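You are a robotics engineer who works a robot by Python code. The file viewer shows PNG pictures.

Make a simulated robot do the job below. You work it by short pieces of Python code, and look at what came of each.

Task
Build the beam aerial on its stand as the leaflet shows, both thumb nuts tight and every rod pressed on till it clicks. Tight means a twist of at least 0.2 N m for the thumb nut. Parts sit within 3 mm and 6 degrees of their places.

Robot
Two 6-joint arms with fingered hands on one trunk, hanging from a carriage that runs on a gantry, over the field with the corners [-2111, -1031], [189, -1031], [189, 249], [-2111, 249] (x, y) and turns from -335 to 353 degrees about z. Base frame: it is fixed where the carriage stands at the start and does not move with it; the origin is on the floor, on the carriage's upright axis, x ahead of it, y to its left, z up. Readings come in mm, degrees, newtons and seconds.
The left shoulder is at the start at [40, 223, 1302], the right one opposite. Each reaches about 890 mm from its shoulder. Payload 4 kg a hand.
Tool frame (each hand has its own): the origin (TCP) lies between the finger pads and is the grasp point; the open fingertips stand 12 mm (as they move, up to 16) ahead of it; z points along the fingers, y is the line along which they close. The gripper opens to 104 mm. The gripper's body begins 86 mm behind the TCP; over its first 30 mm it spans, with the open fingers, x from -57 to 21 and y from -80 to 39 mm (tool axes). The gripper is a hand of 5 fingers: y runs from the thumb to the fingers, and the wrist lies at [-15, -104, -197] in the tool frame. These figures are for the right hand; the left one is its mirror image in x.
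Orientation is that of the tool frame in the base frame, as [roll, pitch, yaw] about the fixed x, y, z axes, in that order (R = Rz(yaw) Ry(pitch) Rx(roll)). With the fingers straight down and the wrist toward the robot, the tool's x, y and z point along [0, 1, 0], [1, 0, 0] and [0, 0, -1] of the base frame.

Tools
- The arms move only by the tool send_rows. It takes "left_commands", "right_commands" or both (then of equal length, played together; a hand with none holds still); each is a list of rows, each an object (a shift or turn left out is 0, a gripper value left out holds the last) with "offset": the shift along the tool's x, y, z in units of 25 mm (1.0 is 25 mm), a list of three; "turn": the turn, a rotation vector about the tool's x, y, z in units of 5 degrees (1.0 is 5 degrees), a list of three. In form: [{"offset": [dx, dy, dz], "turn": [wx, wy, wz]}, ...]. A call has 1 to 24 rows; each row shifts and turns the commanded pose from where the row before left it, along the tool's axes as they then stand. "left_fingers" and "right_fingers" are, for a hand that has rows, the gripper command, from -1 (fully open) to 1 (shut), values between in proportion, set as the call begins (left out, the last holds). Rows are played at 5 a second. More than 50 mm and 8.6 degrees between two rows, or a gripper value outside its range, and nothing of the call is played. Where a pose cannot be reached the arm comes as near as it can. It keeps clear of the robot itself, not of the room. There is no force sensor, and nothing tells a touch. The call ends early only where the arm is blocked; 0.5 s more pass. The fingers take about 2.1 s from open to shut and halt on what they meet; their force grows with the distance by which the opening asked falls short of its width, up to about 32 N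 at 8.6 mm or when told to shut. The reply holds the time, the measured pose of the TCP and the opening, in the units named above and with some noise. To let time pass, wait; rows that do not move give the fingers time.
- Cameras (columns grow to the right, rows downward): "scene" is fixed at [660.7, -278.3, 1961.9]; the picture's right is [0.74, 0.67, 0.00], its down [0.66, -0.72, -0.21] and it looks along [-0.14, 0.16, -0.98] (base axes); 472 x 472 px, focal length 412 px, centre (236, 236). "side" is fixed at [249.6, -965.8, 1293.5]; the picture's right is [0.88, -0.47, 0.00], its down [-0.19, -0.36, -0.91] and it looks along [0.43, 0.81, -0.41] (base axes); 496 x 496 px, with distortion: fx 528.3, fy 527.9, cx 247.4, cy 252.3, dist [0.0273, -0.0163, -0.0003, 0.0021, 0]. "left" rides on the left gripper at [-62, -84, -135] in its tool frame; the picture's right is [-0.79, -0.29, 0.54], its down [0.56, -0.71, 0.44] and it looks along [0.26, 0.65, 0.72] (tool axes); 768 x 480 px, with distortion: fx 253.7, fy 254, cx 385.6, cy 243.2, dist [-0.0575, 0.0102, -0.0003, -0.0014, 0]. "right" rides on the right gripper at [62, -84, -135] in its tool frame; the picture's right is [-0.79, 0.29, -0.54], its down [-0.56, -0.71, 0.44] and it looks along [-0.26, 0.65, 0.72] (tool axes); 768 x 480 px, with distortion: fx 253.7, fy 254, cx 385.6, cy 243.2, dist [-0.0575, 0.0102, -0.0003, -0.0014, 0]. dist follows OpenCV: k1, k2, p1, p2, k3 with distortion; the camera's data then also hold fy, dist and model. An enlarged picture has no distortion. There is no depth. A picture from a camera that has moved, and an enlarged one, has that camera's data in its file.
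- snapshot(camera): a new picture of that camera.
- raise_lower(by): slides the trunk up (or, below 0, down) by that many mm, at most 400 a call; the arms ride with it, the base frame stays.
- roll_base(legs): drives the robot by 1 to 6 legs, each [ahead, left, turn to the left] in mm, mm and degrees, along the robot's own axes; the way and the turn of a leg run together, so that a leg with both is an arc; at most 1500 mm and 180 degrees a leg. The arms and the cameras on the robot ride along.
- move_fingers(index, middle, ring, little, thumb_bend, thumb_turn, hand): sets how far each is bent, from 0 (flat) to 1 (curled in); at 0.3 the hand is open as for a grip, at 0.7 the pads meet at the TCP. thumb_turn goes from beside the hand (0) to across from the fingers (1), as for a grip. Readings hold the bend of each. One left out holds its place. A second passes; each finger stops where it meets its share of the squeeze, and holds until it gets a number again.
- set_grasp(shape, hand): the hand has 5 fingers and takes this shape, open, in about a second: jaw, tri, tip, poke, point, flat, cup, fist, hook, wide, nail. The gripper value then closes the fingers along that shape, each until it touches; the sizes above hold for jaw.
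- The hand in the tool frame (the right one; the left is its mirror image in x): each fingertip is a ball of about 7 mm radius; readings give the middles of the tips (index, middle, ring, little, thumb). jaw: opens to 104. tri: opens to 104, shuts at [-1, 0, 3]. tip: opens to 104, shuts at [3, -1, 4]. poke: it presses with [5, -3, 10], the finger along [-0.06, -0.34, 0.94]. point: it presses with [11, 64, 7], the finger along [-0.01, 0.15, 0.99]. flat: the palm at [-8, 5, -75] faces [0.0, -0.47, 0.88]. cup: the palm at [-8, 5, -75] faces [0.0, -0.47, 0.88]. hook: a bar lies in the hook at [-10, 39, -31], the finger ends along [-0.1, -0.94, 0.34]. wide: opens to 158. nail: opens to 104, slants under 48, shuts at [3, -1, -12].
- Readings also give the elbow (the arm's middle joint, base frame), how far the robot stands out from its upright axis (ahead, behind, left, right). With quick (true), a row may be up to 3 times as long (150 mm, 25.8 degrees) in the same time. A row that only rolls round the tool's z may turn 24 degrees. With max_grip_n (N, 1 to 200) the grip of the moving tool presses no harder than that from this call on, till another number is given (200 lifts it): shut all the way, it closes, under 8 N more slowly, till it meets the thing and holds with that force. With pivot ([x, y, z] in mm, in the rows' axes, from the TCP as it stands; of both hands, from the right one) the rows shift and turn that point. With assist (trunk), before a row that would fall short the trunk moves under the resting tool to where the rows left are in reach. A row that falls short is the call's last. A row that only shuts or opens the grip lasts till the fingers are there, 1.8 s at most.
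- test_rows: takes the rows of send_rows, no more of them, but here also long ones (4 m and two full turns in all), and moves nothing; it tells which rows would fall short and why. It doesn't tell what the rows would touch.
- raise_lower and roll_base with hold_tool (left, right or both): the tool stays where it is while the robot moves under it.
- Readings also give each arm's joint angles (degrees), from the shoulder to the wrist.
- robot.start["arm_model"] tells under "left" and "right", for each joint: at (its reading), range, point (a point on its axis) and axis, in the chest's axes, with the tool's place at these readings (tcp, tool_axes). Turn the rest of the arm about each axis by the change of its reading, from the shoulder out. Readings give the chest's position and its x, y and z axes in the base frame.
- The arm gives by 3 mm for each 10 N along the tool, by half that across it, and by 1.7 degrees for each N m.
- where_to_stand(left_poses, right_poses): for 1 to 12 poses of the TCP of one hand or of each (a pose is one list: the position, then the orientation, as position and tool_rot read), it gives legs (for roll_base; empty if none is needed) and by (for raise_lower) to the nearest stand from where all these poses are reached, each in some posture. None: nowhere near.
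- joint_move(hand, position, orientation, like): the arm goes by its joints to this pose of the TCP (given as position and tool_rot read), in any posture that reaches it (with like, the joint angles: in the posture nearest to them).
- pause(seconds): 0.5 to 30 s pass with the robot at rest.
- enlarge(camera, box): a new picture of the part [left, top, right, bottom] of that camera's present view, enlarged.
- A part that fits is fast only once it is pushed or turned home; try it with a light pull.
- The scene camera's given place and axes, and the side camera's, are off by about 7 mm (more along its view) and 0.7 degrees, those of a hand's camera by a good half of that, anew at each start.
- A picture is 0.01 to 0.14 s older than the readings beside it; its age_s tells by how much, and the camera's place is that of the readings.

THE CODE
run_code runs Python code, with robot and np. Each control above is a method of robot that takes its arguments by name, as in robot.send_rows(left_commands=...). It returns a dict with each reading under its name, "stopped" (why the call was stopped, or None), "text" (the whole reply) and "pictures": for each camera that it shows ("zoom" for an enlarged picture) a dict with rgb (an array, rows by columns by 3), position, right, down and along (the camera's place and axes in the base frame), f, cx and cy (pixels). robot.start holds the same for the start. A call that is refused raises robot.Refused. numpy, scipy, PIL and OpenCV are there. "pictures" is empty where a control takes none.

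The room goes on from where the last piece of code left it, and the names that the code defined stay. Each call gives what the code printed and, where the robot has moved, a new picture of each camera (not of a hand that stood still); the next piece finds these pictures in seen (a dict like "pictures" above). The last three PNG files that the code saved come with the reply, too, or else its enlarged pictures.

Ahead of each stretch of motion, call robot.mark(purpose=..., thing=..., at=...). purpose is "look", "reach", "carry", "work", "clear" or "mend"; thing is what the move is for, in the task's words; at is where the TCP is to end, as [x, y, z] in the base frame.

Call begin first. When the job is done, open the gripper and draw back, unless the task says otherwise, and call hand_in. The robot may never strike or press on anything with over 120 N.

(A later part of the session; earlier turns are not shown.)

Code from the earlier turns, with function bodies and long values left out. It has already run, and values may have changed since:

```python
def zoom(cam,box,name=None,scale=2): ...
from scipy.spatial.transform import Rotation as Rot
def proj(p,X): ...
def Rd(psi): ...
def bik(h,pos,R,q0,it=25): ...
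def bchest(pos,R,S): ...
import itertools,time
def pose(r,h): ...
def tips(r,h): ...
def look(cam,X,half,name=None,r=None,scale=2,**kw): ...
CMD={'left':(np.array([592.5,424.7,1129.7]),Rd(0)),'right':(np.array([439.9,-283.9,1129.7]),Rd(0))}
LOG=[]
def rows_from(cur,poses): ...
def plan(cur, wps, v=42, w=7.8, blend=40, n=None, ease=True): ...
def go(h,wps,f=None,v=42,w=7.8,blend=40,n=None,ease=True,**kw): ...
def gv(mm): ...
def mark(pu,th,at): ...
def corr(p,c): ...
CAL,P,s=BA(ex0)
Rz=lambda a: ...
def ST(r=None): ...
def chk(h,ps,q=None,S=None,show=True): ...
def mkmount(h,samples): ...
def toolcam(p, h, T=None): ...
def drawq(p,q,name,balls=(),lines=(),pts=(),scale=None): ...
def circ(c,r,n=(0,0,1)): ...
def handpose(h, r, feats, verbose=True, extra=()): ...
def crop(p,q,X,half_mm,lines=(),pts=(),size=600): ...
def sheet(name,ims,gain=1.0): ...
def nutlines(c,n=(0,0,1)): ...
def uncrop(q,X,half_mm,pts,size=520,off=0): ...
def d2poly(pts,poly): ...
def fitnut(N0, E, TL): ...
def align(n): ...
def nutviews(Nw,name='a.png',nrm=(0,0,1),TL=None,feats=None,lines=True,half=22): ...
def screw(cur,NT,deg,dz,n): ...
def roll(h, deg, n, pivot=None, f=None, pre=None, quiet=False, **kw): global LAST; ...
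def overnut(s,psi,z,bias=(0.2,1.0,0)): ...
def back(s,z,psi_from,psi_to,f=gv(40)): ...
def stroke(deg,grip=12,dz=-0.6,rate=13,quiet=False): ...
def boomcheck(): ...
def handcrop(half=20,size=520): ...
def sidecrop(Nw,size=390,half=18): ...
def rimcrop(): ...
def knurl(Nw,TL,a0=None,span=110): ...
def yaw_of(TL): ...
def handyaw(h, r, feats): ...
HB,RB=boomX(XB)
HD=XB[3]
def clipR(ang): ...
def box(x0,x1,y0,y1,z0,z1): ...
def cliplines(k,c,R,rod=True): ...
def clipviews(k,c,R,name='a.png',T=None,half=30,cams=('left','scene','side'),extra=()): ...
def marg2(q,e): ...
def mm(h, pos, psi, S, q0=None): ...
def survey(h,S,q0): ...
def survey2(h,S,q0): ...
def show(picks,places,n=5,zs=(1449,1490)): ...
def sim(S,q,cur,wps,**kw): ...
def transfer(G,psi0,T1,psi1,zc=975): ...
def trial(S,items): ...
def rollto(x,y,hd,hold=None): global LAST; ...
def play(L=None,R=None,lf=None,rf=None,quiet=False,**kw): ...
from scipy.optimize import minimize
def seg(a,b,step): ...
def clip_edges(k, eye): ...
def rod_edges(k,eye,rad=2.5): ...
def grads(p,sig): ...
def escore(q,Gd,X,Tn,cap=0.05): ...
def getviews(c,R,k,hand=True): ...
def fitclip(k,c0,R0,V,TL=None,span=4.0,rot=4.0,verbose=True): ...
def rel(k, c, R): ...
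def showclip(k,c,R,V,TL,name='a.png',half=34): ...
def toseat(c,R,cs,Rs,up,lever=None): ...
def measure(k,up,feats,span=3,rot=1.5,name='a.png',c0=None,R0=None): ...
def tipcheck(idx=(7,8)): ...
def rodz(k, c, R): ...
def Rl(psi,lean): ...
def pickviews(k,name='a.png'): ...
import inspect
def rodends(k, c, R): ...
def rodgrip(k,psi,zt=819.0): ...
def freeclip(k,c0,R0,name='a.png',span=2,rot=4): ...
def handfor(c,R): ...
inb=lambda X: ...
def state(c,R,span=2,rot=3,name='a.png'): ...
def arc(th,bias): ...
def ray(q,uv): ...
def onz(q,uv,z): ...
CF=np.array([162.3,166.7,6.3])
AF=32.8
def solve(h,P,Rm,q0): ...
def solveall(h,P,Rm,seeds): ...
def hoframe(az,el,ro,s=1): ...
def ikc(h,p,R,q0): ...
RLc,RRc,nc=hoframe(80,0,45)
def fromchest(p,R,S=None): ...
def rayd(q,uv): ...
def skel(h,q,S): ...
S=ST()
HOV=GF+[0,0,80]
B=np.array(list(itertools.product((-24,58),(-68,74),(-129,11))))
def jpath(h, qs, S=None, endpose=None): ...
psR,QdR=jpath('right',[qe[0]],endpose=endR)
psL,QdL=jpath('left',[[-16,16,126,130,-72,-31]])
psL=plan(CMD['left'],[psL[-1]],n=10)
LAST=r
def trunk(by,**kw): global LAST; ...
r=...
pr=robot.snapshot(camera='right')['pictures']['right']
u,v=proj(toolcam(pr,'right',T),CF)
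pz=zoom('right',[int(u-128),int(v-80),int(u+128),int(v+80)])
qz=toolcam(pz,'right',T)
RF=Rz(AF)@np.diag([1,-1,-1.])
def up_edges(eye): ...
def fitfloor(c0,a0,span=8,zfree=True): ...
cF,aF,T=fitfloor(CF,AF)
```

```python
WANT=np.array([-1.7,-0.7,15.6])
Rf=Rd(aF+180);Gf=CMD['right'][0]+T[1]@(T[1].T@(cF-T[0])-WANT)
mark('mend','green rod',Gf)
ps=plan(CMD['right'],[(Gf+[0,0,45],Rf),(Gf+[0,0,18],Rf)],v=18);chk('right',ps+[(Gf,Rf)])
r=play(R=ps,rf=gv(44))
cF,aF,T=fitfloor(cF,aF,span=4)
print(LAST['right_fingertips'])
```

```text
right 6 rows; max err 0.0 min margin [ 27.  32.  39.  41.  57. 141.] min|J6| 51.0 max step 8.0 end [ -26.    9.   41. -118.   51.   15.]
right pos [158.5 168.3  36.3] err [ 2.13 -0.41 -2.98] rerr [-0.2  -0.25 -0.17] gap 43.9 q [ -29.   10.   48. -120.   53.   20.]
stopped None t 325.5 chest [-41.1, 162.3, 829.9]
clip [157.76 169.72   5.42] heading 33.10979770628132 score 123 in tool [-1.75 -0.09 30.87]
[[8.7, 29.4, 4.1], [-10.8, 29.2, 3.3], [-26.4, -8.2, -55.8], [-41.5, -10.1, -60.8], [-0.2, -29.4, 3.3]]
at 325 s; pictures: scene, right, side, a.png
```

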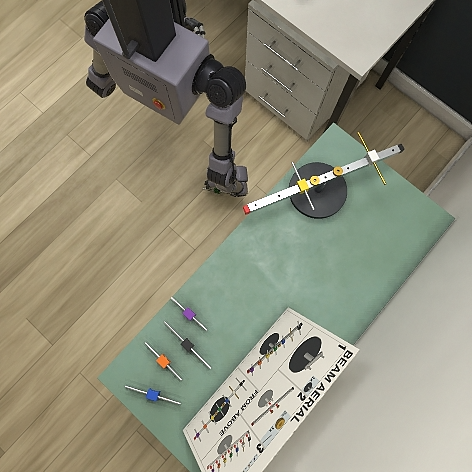

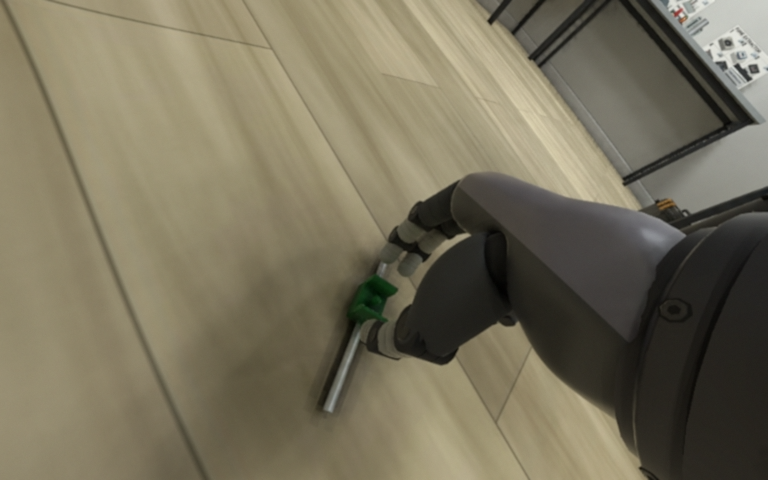

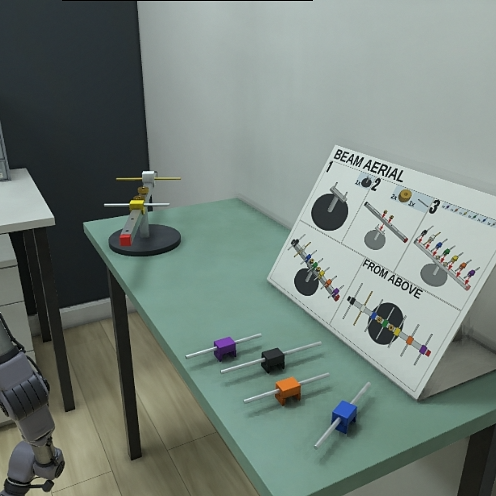

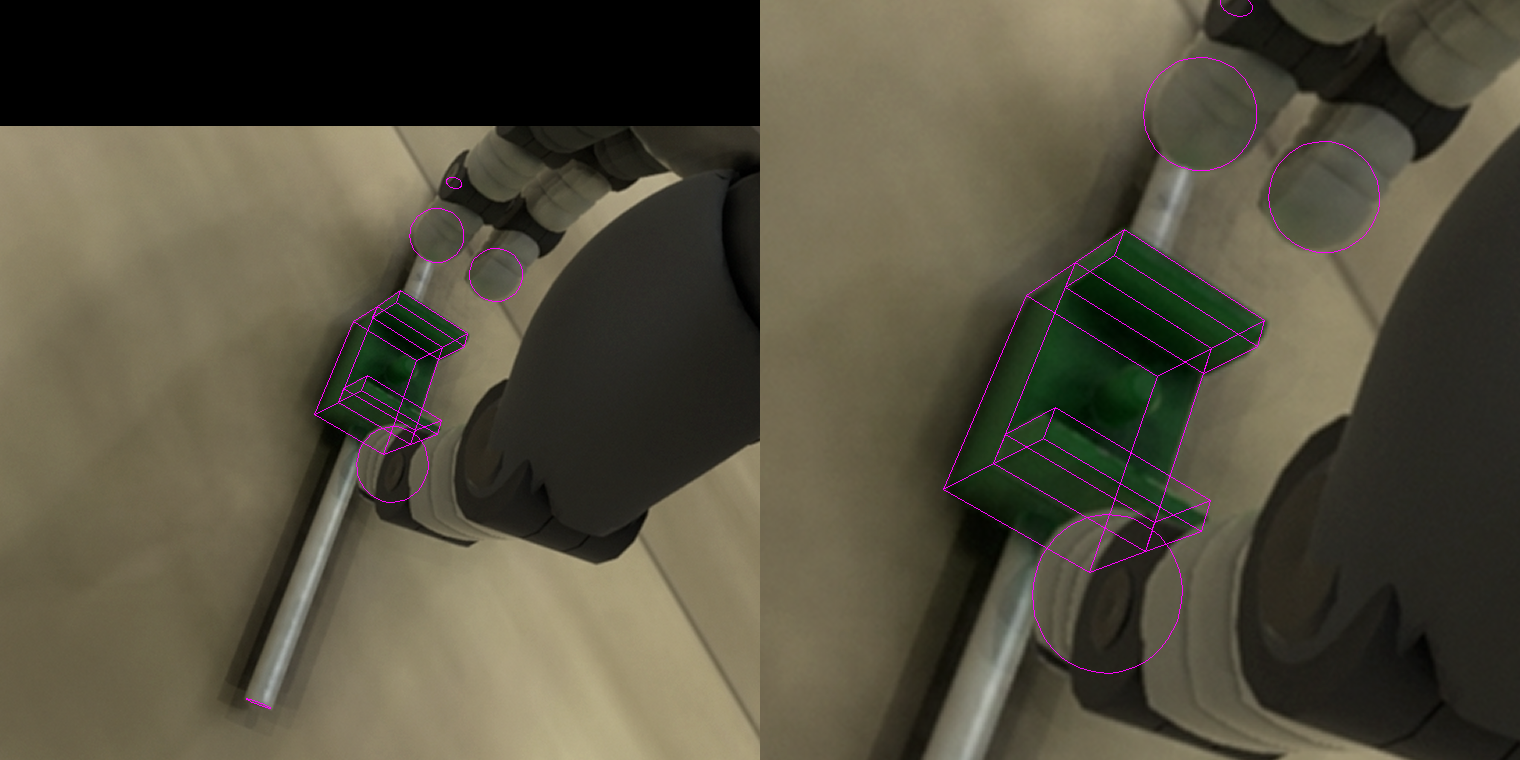

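```python
p0,R0=CMD['right'];Gf=p0+R0@[-0.3,0,14.7]
mark('mend','green rod',Gf)
r=go('right',[(Gf,R0)],v=7,quiet=True)
r=play(R=[CMD['right']],rf=1,max_grip_n=14)
cF,aF,T=fitfloor(cF,aF,span=3)
print(LAST['right_fingertips'])
```

```text
right pos [157.4 167.   22.3] err [ 1.2  -1.96 -2.28] rerr [-0.2  -0.25 -0.17] gap 27.8 q [ -26.   10.   41. -118.   51.   16.]
stopped None t 328.1 chest [-40.9, 162.2, 829.9]
clip [156.88 168.88   6.75] heading 32.81397695012855 score 101 in tool [-1.95 -0.54 15.54]
[[6.8, 18.2, 2.9], [-10.0, 19.9, 2.6], [-26.3, -6.6, -56.4], [-41.8, -10.7, -63.4], [0.2, -20.9, 1.8]]
at 328 s; pictures: scene, right, side, a.png
```

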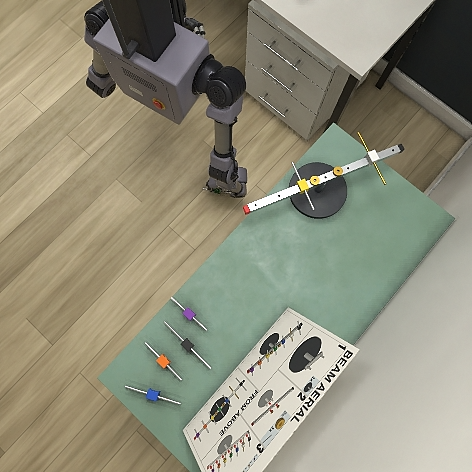

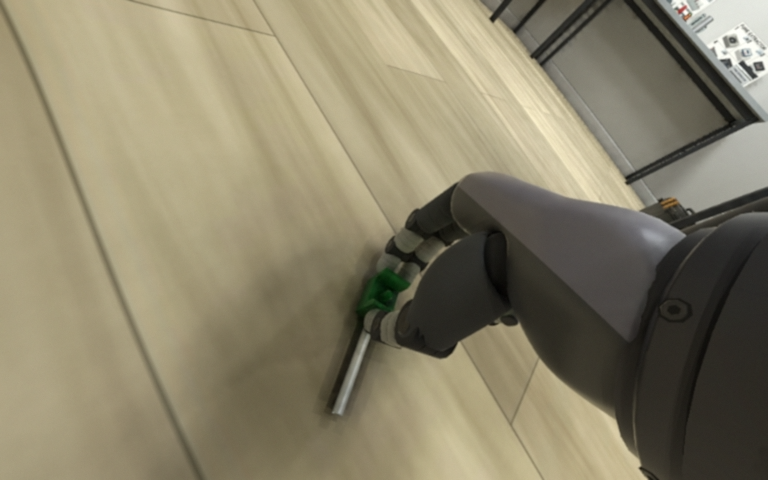

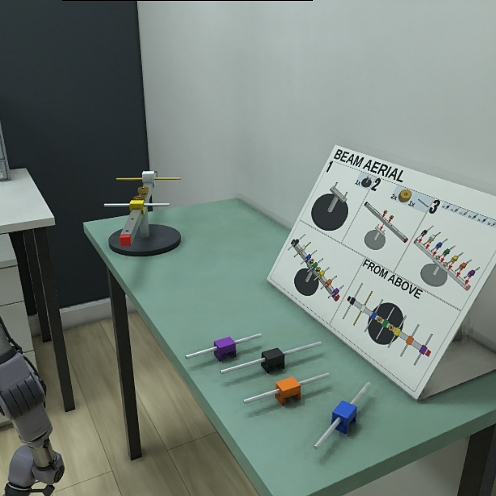

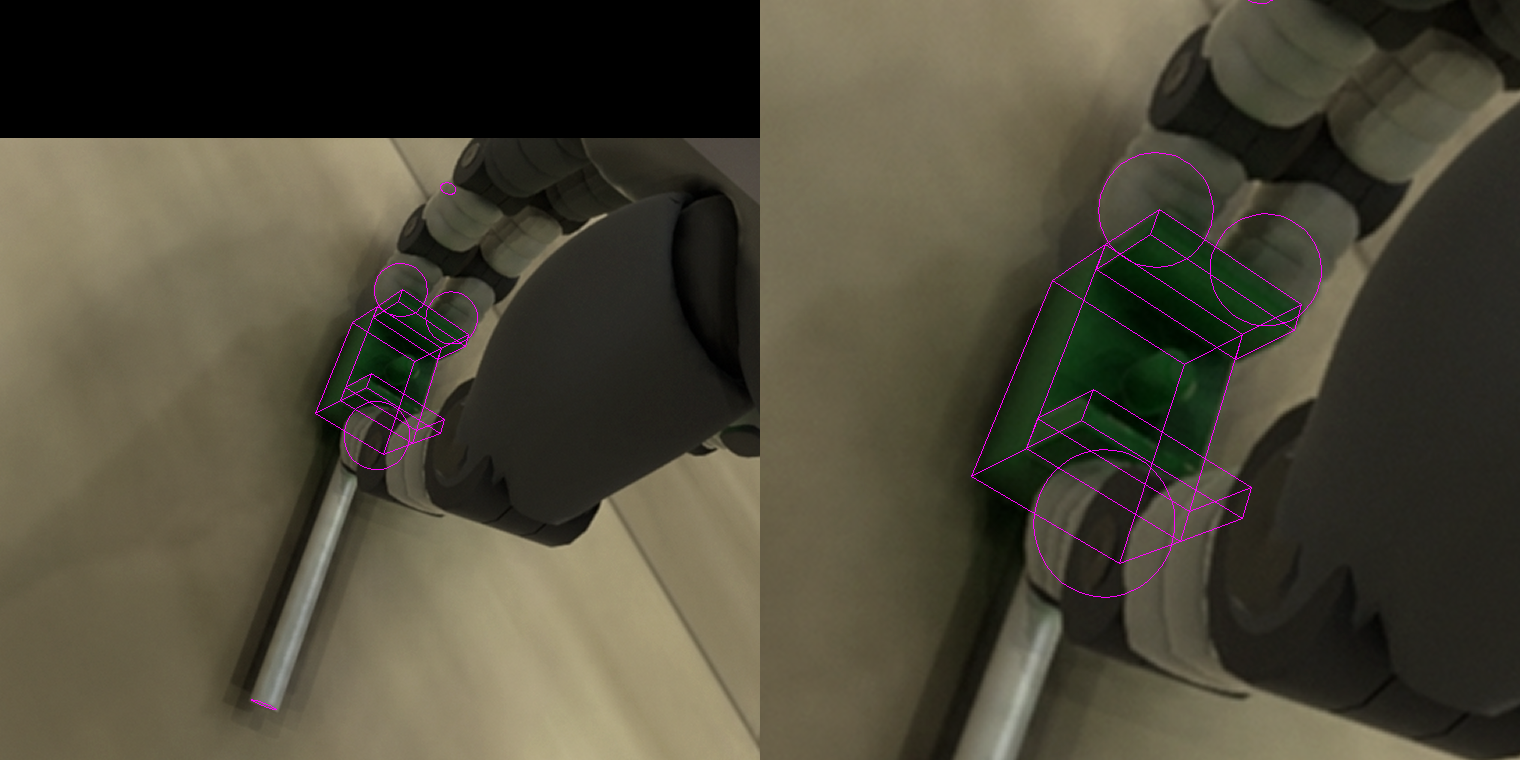

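```python
def inright(span=2,name='a.png',x0=None):
    # pose of the green clip in the right hand's tool frame
    global CR,RCR
    pr=robot.snapshot(camera='right')['pictures']['right'];p=zoom('right',[250,250,524,421]);q=toolcam(p,'right')
    c0,R0=CR,RCR;eye=R0.T@(q['position']-c0);Xc,Tc=up_edges(eye);Xr,Tr=rod_edges('green',eye);m=(R0@Xr.T)[1]<0;X=np.vstack([Xc,Xr[m]]);Tn=np.vstack([Tc,Tr[m]])
    s=q['f']/((c0-q['position'])@q['along']);Gs=[grads(p,0.5*s),grads(p,0.22*s)]
    def P_(x):return c0+x[:3],R0@Rot.from_rotvec(np.radians(x[3:])).as_matrix()
    def sc(x,l):
        c,R=P_(x);return escore(q,Gs[l],c+X@R.T,Tn@R.T)-0.5*(x[:3]@x[:3])
    g=np.arange(-span,span+.1,1);D=np.array([[a,0,b,0,t,w] for a in g for b in g for t in(-4,-2,0,2,4) for w in(-4,-2,0,2,4)],float);x=D[np.argmax([sc(d,0) for d in D])]
    for l in(0,1):x=minimize(lambda y:-sc(y,l),x,method='Nelder-Mead',options=dict(initial_simplex=np.vstack([x,x+np.diag([.4,.4,.4,2,1,1])]),xatol=.01,fatol=.01)).x
    CR,RCR=P_(x);print('in right tool',CR,'change',x.round(1),'score',round(sc(x,1)))
    Lr=cliplines('green',CR,RCR,rod=False)+[circ(CR+RCR@[s_*74,0,0],2.6,RCR[:,0]) for s_ in(-1,1)]
    sheet(name,[crop(p,q,CR+[0,-20,0],65,Lr,[],700),crop(p,q,CR,30,Lr,[],700)],1.3)
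CR=T[1].T@(cF-T[0]);RCR=T[1].T@Rz(aF)@np.diag([1,-1,-1.])
mark('mend','green rod',CMD['right'][0]+[0,0,619])
r=trunk(400)
if not r['stopped'] and LAST['right_finger_gap']>20: r=trunk(219)
print(LAST['right_fingertips']);inright()
```

```text
stopped None [[ -42.1   160.3   100.38 1229.5 ]] [-133.6, 407.6, 1010.8] [156.7, 167.1, 420.9] 836, -0.1802, 0.0], [0.0, -0.0001, 1.0]]
stopped None [[ -41.2   162.2   100.38 1448.7 ]] [-133.3, 407.7, 1229.8] [157.7, 168.5, 640.5] -0.9836, -0.1802, 0.0], [0.0, 0.0, 1.0]]
[[7.0, 18.6, 3.4], [-9.9, 18.5, 3.0], [-27.3, -4.8, -64.6], [-43.3, -6.6, -70.2], [0.0, -21.0, 2.0]]
in right tool [-1.86 -0.95 15.48] change [ 0.1 -0.4 -0.1  0.3  5.1  2.5] score 116
at 337 s; pictures: scene, right, left, side, a.png
```

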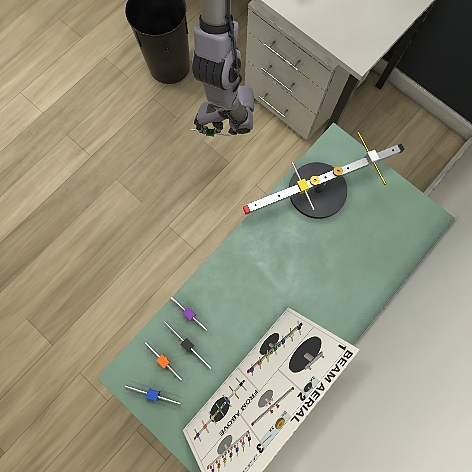

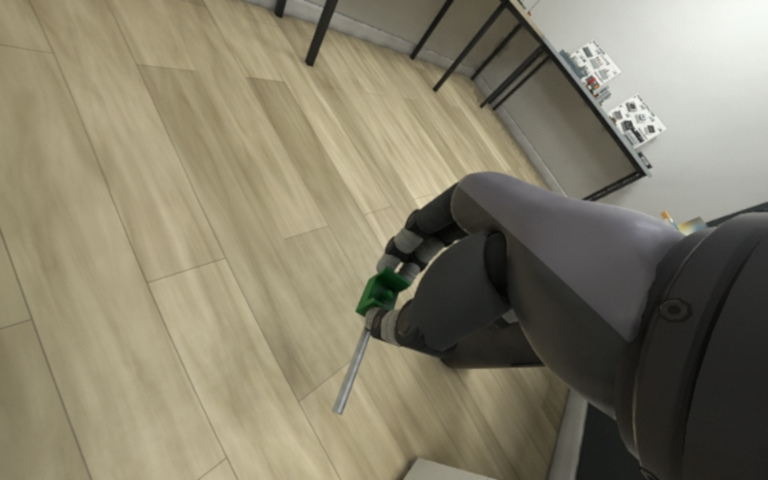

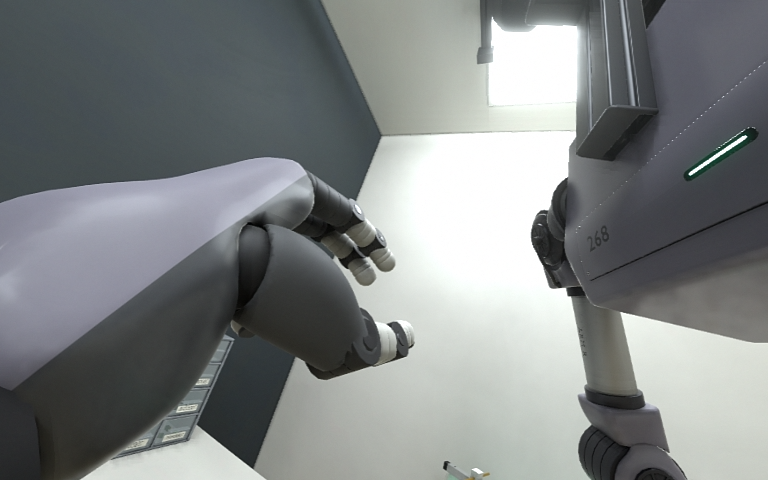

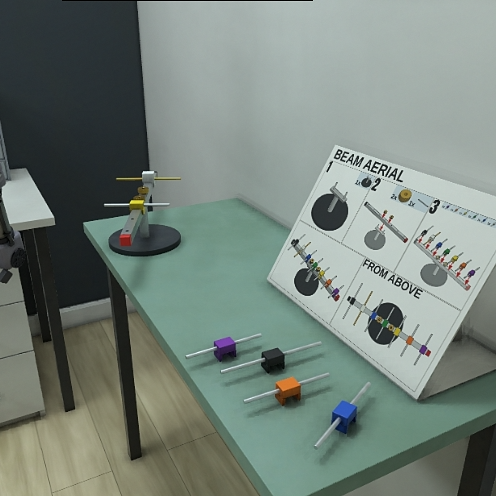

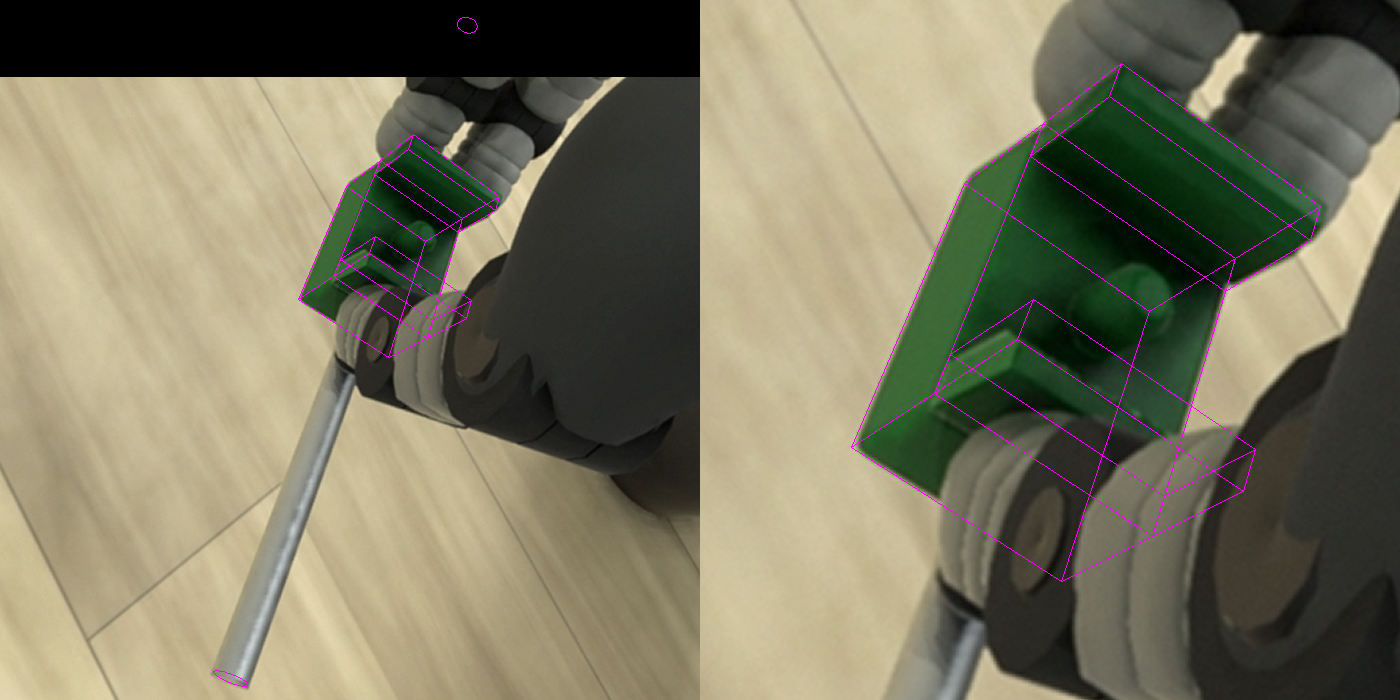

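```python
S=ST();XHc=np.array([455,0,-200.])
# clip frame at the hand-over (chest axes): x along the left tool's x, z toward the left hand
Rcl=RLc@np.diag([1,-1,-1.])
RCR2=RCR@Rz(180)
RRh=Rcl@RCR2.T;PRh=XHc-RRh@CR
endR=fromchest(PRh,RRh);endL=fromchest(XHc+RLc@[7.5,0,-70],RLc)
qeR,e=bik('right',*bchest(*endR,S),[8,4,120,-130,77,-90],60);qeL,e2=bik('left',*bchest(*endL,S),[8,10,110,120,-62,-25],60);print(qeR.round(),e,qeL.round(),e2)
psR,QdR=jpath('right',[qeR[0]],endpose=endR);QR,E=chk('right',psR)
psL,QdL=jpath('left',[qeL[0]],endpose=endL);QL,E=chk('left',psL)
psLf=psL+[psL[-1]]*(len(psR)-len(psL))
for (p,R),(pl_,Rl_) in list(zip(psR,psLf))[::2]:
    ends=[p+R@(CR+RCR@[s_*74,0,0]) for s_ in(-1,1)];print(p.round(),[e_.round() for e_ in ends],'to left',round(np.linalg.norm(p-pl_)))
print(robot.test_rows(left_commands=rows_from(CMD['left'],psLf[:24]),right_commands=rows_from(CMD['right'],psR[:24]))['text'][:300])
```

```text
[[   5.    2.  127. -138.   80.  -88.]] [0.03] [[ 10.  13. 103. 122. -62. -25.]] [0.03]
right 26 rows; max err 0.0 min margin [41. 25. 17. 26. 35. 84.] min|J6| 52.0 max step 4.0 end [   5.    2.  127. -138.   80.  -88.]
left 7 rows; max err 0.0 min margin [ 52.  36.  20.  34.  45. 141.] min|J6| 62.0 max step 5.0 end [ 10.  13. 103. 122. -62. -25.]
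[148. 193. 643.] [array([ 85., 156., 621.]), array([209., 235., 634.])] to left 692
[116. 270. 658.] [array([ 57., 227., 634.]), array([169., 323., 653.])] to left 671
[ 83. 345. 685.] [array([ 29., 299., 656.]), array([126., 406., 688.])] to left 649
[ 51. 414. 723.] [array([  3., 366., 687.]), array([ 84., 480., 737.])] to left 609
[ 21. 474. 769.] [array([-21., 428., 726.]), array([ 44., 540., 797.])] to left 539
[ -6. 526. 823.] [array([-42., 484., 771.]), array([  8., 587., 865.])] to left 468
[-31. 567. 882.] [array([-62., 533., 822.]), array([-25., 618., 937.])] to left 399
[-52. 598. 945.] [array([-79., 575., 877.]), array([ -53.,  636., 1010.])] to left 331
[ -70.  618. 1008.] [array([-93., 609., 936.]), array([ -77.,  640., 1080.])] to left 265
[ -85.  629. 1071.] [array([-105.,  634.,  998.]), array([ -95.,  632., 1145.])] to left 204
[ -96.  632. 1134.] [array([-114.,  653., 1063.]), array([-109.,  614., 1206.])] to left 148
[-103.  626. 1190.] [array([-120.,  662., 1125.]), array([-118.,  590., 1255.])] to left 105
[-107.  614. 1240.] [array([-123.,  663., 1184.]), array([-122.,  564., 1294.])] to left 86
every row is in reach
left fingertips at the last pose, as now bent (base frame): [[-187.0, 626.0, 1267.0], [-187.0, 639.0, 1255.0], [-247.0, 629.0, 1221.0], [-253.0, 638.0, 1208.0], [-188.0, 598.0, 1227.0]]
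right fingertips at the last pose, as now bent (base frame): [[-106.0, 637.0, 1210.0], [-106
at 337 s; pictures: scene, side
```

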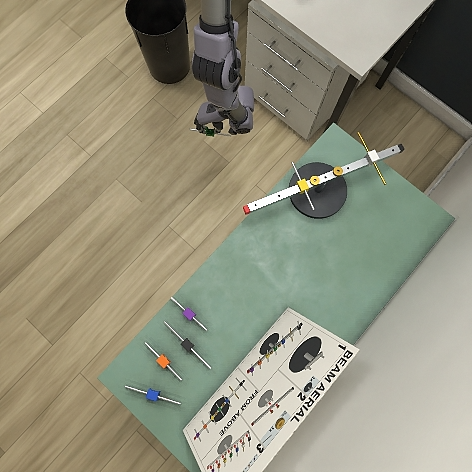

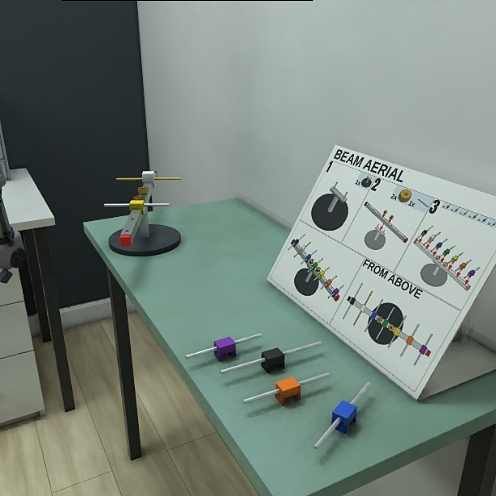

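```python
psR,QdR=jpath('right',[[-22,7,92,-127,64,-34],qeR[0]],endpose=endR);QR,E=chk('right',psR)
print([ (p+R@CR).round().tolist() for p,R in psR[::3]])
psL=plan(CMD['left'],psL[1:],n=14)
mark('mend','green rod',endR[0])
r=robot.set_grasp(shape='tip',hand='left');LAST=r
r=play(L=psL,R=psR,lf=gv(38))
print(LAST['left_fingertips'],LAST['right_fingertips'])
inright()
SIn=np.array([[140,-205,-13,1449.]])
print([ikc('left',*[v[0] for v in bchest(HB[4]+[0,0,8]+Rd(HD-180)[:,0]*d,Rd(HD-180),SIn)],[-10,58,77,95,-87,-114]) for d in(0,14,32)])
if LAST['right_finger_gap']>20:
    mark('mend','green rod',fromchest(PRh,RRh,SIn)[0])
    r=rollto(140,-205,-13);print(LAST['text'][-30:]);inright(name='b.png')
```

```text
right 26 rows; max err 0.0 min margin [40. 25. 17. 26. 35. 84.] min|J6| 51.0 max step 5.0 end [   5.    2.  127. -138.   80.  -88.]
[[149.0, 192.0, 629.0], [101.0, 299.0, 666.0], [54.0, 387.0, 724.0], [8.0, 458.0, 800.0], [-31.0, 505.0, 883.0], [-64.0, 546.0, 972.0], [-90.0, 579.0, 1063.0], [-110.0, 601.0, 1158.0], [-122.0, 609.0, 1239.0]]
left pos [-190.9  614.3 1244.5] err [ 2.33 -0.29  1.1 ] rerr [ 0.4   0.   -0.68] gap 38.7 q [ 10.  13. 102. 122. -63. -26.]
right pos [-105.3  609.6 1250.5] err [ 2.38 -1.13  0.27] rerr [-0.09  0.23  0.02] gap 25.8 q [   5.    3.  127. -137.   79.  -87.]
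stopped None t 343.8 chest [-41.3, 162.1, 1448.7]
[[-7.9, 25.2, 3.8], [9.9, -5.0, -46.6], [25.8, -7.6, -54.4], [41.9, -9.6, -61.2], [0.1, -27.3, 2.7]] [[7.0, 18.6, 3.4], [-9.9, 18.5, 3.0], [-27.3, -4.8, -64.6], [-43.3, -6.6, -70.2], [0.0, -21.0, 2.0]]
in right tool [-1.98 -1.01 15.95] change [-0.1 -0.1  0.5 -0.1  0.6  0.1] score 122
[(array([   6.,   42.,   75.,   76.,  -99., -111.]), np.float64(0.0)), (array([   9.,   40.,   73.,   74., -101., -112.]), np.float64(0.0)), (array([  13.,   38.,   69.,   71., -102., -113.]), np.float64(0.0))]
stopped None [[ 138.   -210.    -14.33 1447.6 ]] [612.3, -266.5, 1243.8] [573.8, -342.8, 1250.5]
0.0001, 1.0]]
cut short: leg 1
in right tool [-1.42 -0.46 16.14] change [ 0.6  0.5  0.2 -0.6 -3.9 -0.7] score 132
at 349 s; pictures: scene, right, left, side, a.png, b.png
```

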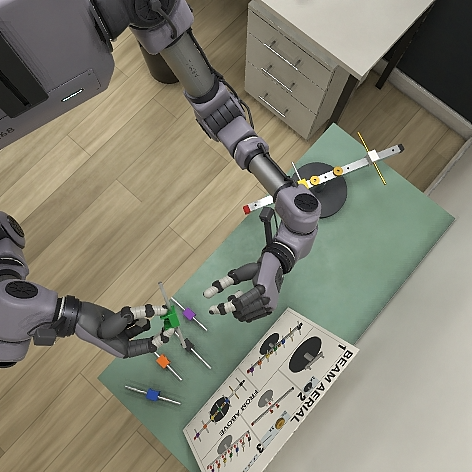

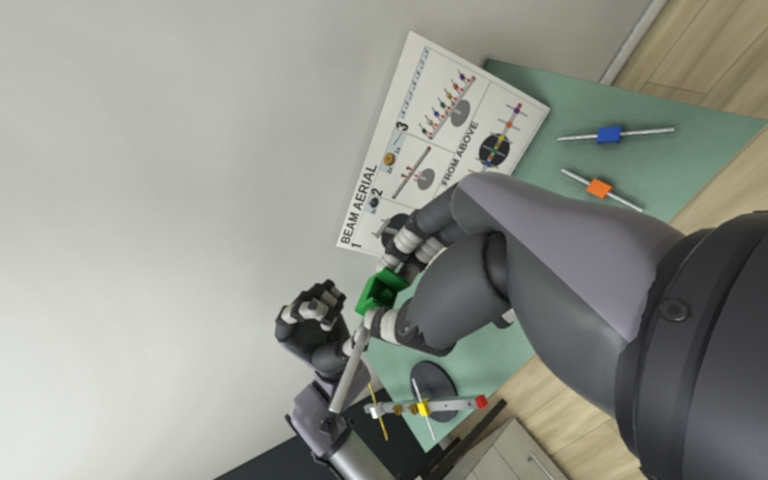

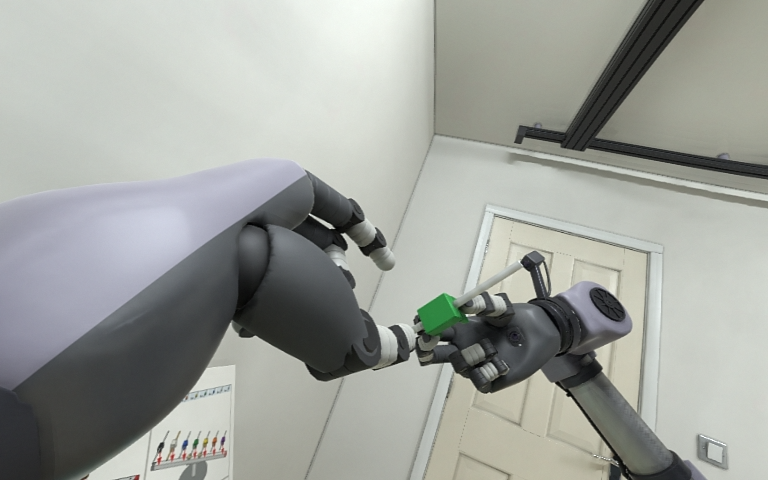

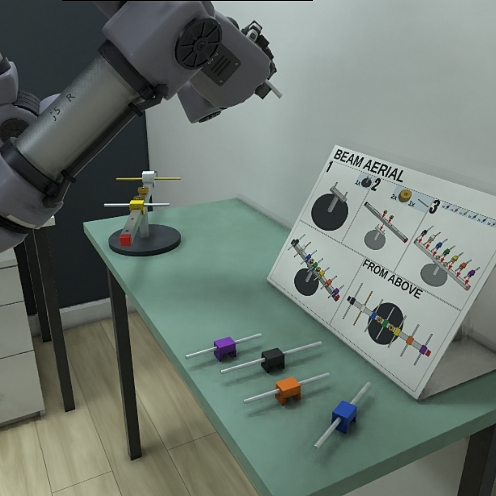

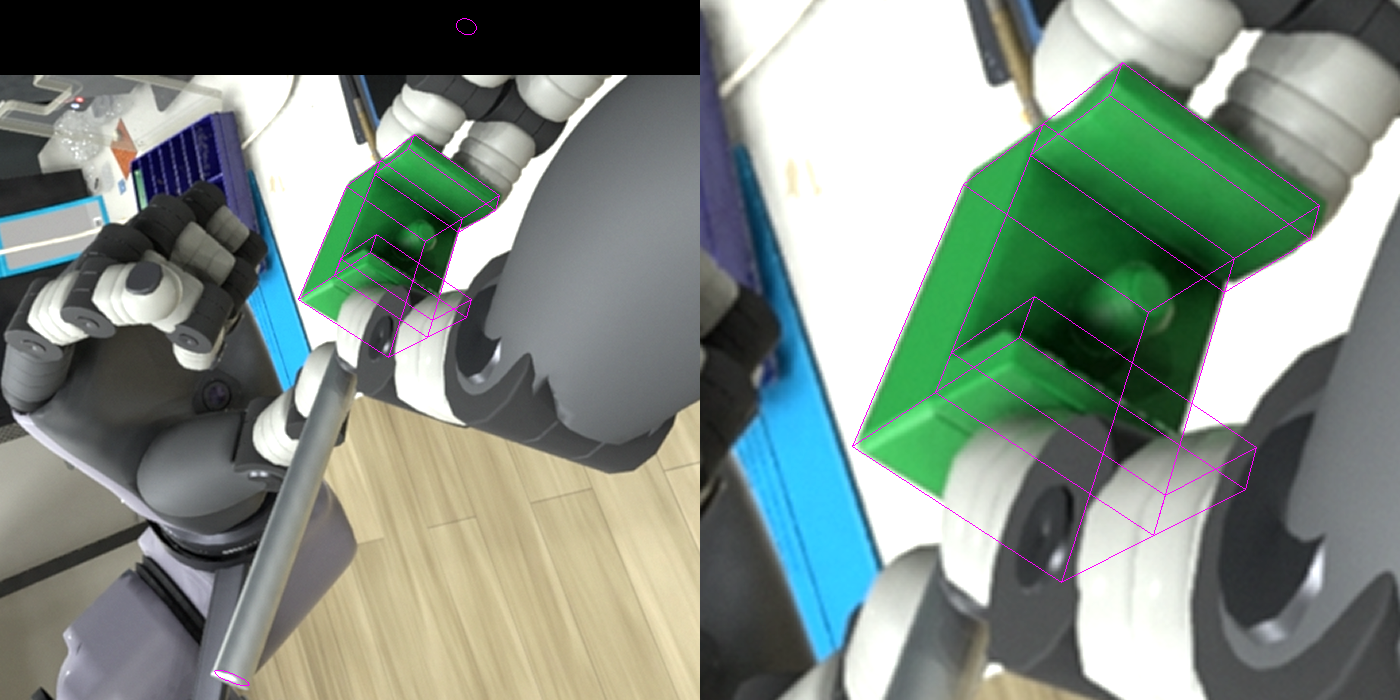

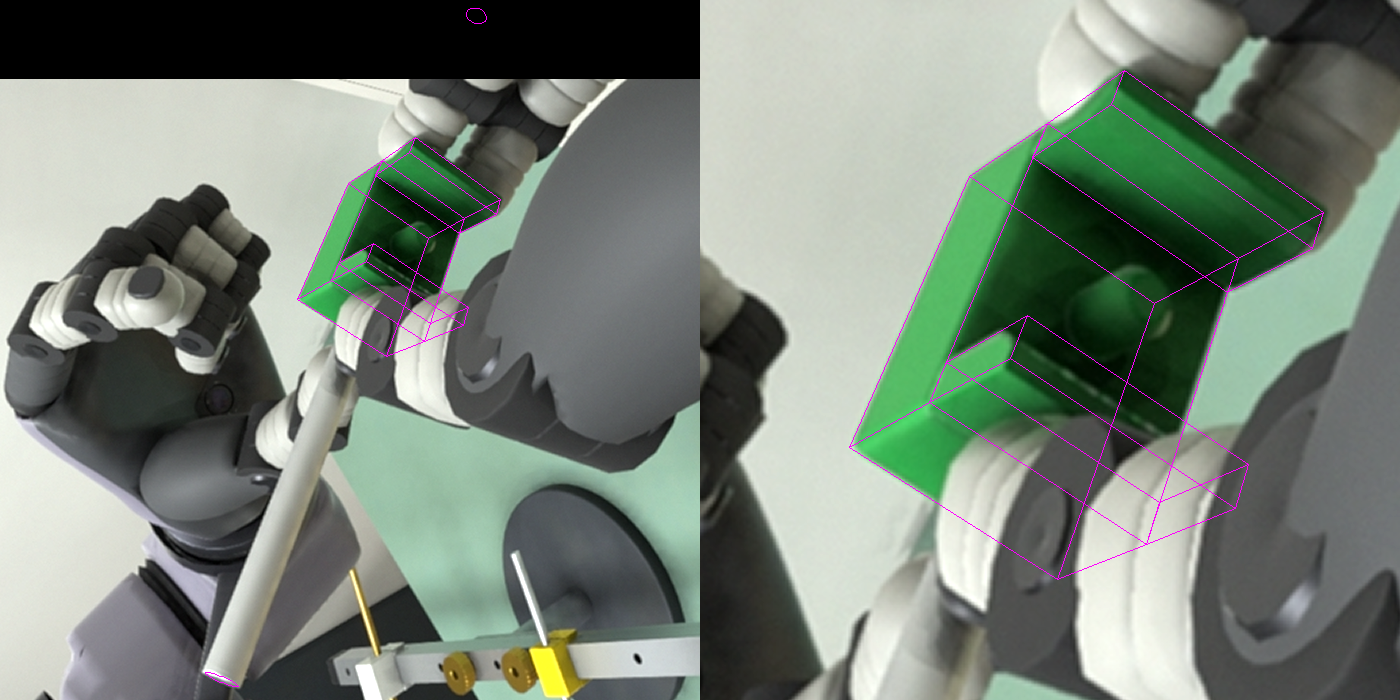

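```python
def views2(c):
    T=pose(LAST,'left');base=robot.snapshot(camera='left')['pictures']['left'];u,v=proj(toolcam(base,'left',T),c)
    return [('left',zoom('left',[int(u-85),int(v-85),int(u+150),int(v+62)])),('scene',look('scene',c,52))]
def airclip(c0,R0,span=4,rot=4,name='a.png'):
    TL=pose(LAST,'left');V=views2(c0);c,R,TL=fitclip('green',c0,R0,V,TL,span=span,rot=rot)
    t=TL[0]+np.array(LAST['left_fingertips'])@TL[1].T
    print('clip',c,'in left tool',TL[1].T@(c-TL[0]),'rot in tool',np.degrees(Rot.from_matrix(TL[1].T@R@np.diag([1,-1,-1.])).as_rotvec()))
    print('tips in clip frame',[(R.T@(t[i]-c)).round(1) for i in(0,4)],'hand-cmd (tool)',TL[1].T@(TL[0]-CMD['left'][0]))
    TR=pose(LAST,'right');robot.snapshot(camera='right');pz=zoom('right',[250,230,474,370]);qz=toolcam(pz,'right',TR);ims=[]
    for cam,p in V:
        q=toolcam(p,'left',TL) if cam=='left' else corr(p,CAL[cam])
        ims.append(crop(p,q,c,40,cliplines('green',c,R)+[circ(t[i],7,t[i]-q['position']) for i in(0,4)],[],520))
    ims.append(crop(pz,qz,c,40,cliplines('green',c,R)+[circ(t[i],7,t[i]-qz['position']) for i in(0,4)],[],520))
    sheet(name,ims,1.0);return c,R,TL
TR=pose(LAST,'right');c=TR[0]+TR[1]@CR;R=TR[1]@RCR@Rz(180)
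print(c);c,R,TL=airclip(c,R)
```

```text
[ 580.3  -328.02 1249.03]
score 230.9 hand shift [-0.74  0.28  0.47]
clip [ 576.86 -328.8  1250.71] in left tool [-8.09  0.95 71.39] rot in tool [ 0.45 -5.26  0.88]
tips in clip frame [array([ -5.6, -23.8,  67.5]), array([ 1.4, 28.9, 68.9])] hand-cmd (tool) [-0.89 -0.22  0.05]
at 349 s; pictures: a.png
```

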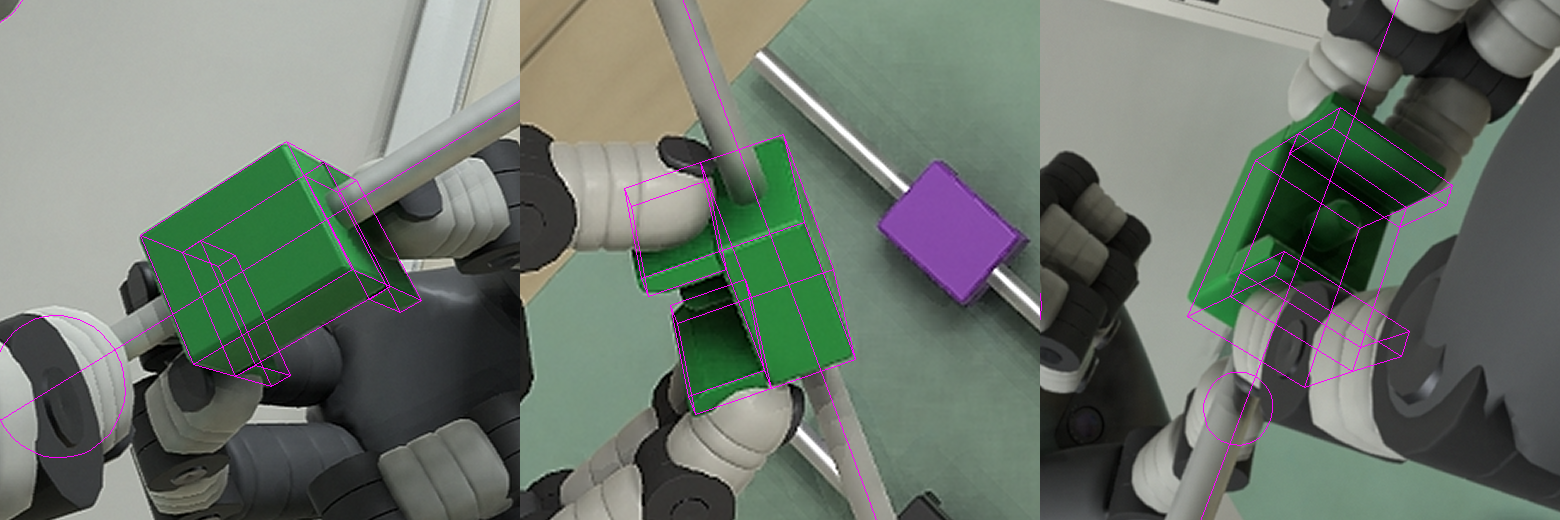

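```python
d=np.array([-7,33.2,1.8]);d/=np.linalg.norm(d);m=np.array([-3.3,-0.4,3.1])
yc=-d;xc=np.cross(d,[0,0,1.]);xc/=np.linalg.norm(xc);zc=np.cross(xc,yc);RWt=np.c_[xc,yc,zc]
CWt=m-10.0*xc-(6.3-4.0)*zc;print(RWt.round(3),CWt)
def leftfor(c,R,TL,back=0):
    Rh=R@RWt.T;Ph=c+R[:,2]*back-Rh@CWt
    return Ph-(TL[0]-CMD['left'][0]),Rh@TL[1].T@CMD['left'][1]
A=leftfor(c,R,TL,35);Bp=leftfor(c,R,TL,14)
ps=plan(CMD['left'],[A,Bp],v=16,w=5);chk('left',ps+[leftfor(c,R,TL,0)])
mark('mend','green rod',leftfor(c,R,TL,0)[0])
r=play(L=ps,lf=gv(34))
c,R,TL=airclip(c,R,span=2,rot=1.5);print(LAST['left_fingertips'])
```

```text
[[ 0.98  0.21 -0.01]
 [ 0.21 -0.98  0.05]
 [-0.   -0.05 -1.  ]] [-13.06  -2.58   5.4 ]
left 7 rows; max err 0.0 min margin [ 73.  21.  37.  44.  52. 149.] min|J6| 62.0 max step 4.0 end [  7.  -2. 107. 105. -63. -10.]
left pos [ 595.9 -316.5 1240. ] err [1.04 0.69 0.39] rerr [0.05 0.01 0.3 ] gap 35.1 q [  7.   2. 106. 108. -62. -11.]
stopped None t 350.5 chest [138.2, -210.1, 1447.6]
score 230.0 hand shift [ 0.   -0.33  0.12]
clip [ 578.61 -329.7  1250.9 ] in left tool [-12.79  -3.01  20.21] rot in tool [ 4.34  0.4  12.8 ]
tips in clip frame [array([ 10.5, -24.2,  18.3]), array([ 6.8, 25.5, 15. ])] hand-cmd (tool) [-0.05  0.96 -0.74]
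[[-8.2, 24.2, 3.8], [9.9, -5.0, -46.6], [25.8, -7.6, -54.4], [42.2, -10.2, -61.9], [-0.7, -25.2, 3.3]]
at 350 s; pictures: scene, left, side, a.png
```

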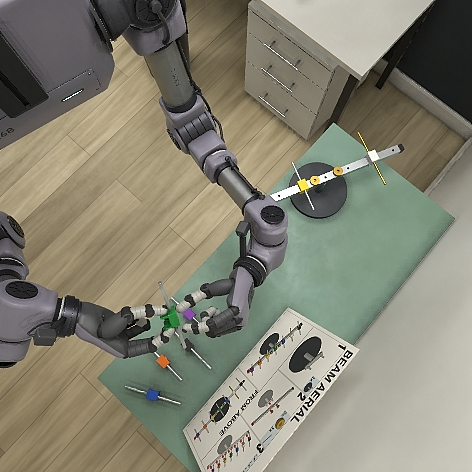

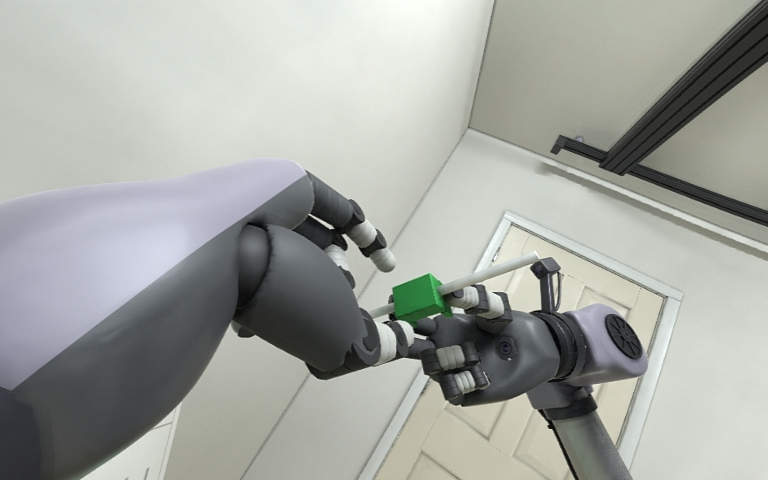

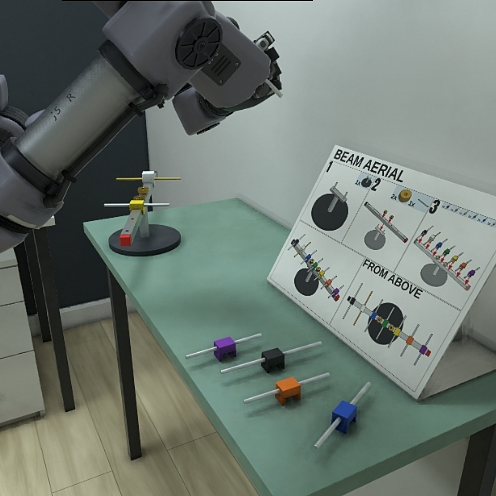

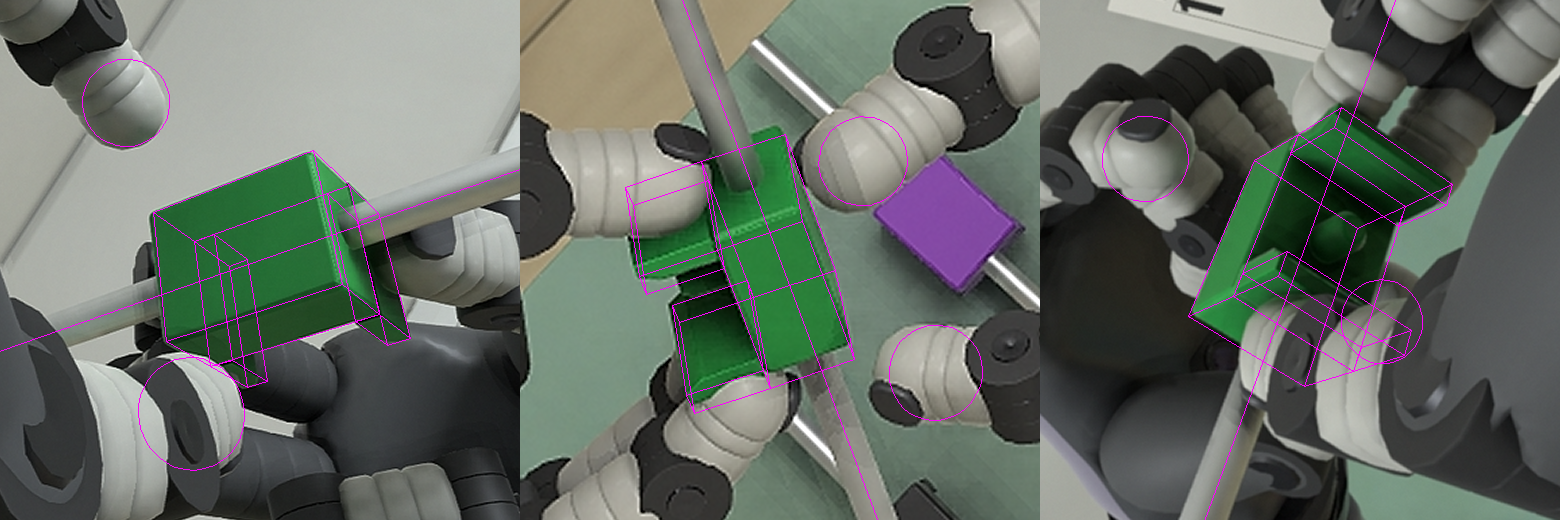

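```python
src=inspect.getsource(fitclip).replace("def fitclip(k,c0,R0,V,TL=None,span=4.0,rot=4.0,verbose=True):","def fitclip2(k,c0,R0,V,TL=None,span=4.0,rot=4.0,verbose=True,sig=2.0):").replace("/0.35)","/sig)").replace("maxfev=700","maxfev=1500").replace("for lev in(0,1):","for lev in(0,0,1,1):")
exec(src)
def airclip(c0,R0,span=2,rot=1.5,name='a.png'):
    TL=pose(LAST,'left');V=views2(c0);c,R,TL=fitclip2('green',c0,R0,V,TL,span=span,rot=rot)
    t=TL[0]+np.array(LAST['left_fingertips'])@TL[1].T
    print('clip',c,'in left tool',TL[1].T@(c-TL[0]),'rot in tool',np.degrees(Rot.from_matrix(TL[1].T@R@np.diag([1,-1,-1.])).as_rotvec()))
    print('tips in clip frame',[(R.T@(t[i]-c)).round(1) for i in(0,4)],'hand-cmd (tool)',TL[1].T@(TL[0]-CMD['left'][0]))
    ims=[]
    for cam,p in V:
        q=toolcam(p,'left',TL) if cam=='left' else corr(p,CAL[cam])
        ims.append(crop(p,q,c,40,cliplines('green',c,R,rod=False)+[circ(t[i],7,t[i]-q['position']) for i in(0,4)],[],760))
    sheet(name,ims,1.0);return c,R,TL
c,R,TL=airclip(c,R)
```

```text
score 241.4 hand shift [ 0.67 -1.24  0.59]
clip [ 579.25 -330.32 1251.31] in left tool [-12.84  -3.16  19.95] rot in tool [ 4.09  0.9  12.52]
tips in clip frame [array([ 10.6, -24.5,  17.9]), array([ 7.2, 25.3, 14.8])] hand-cmd (tool) [ 0.17  2.03 -0.18]
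at 350 s; pictures: a.png
```

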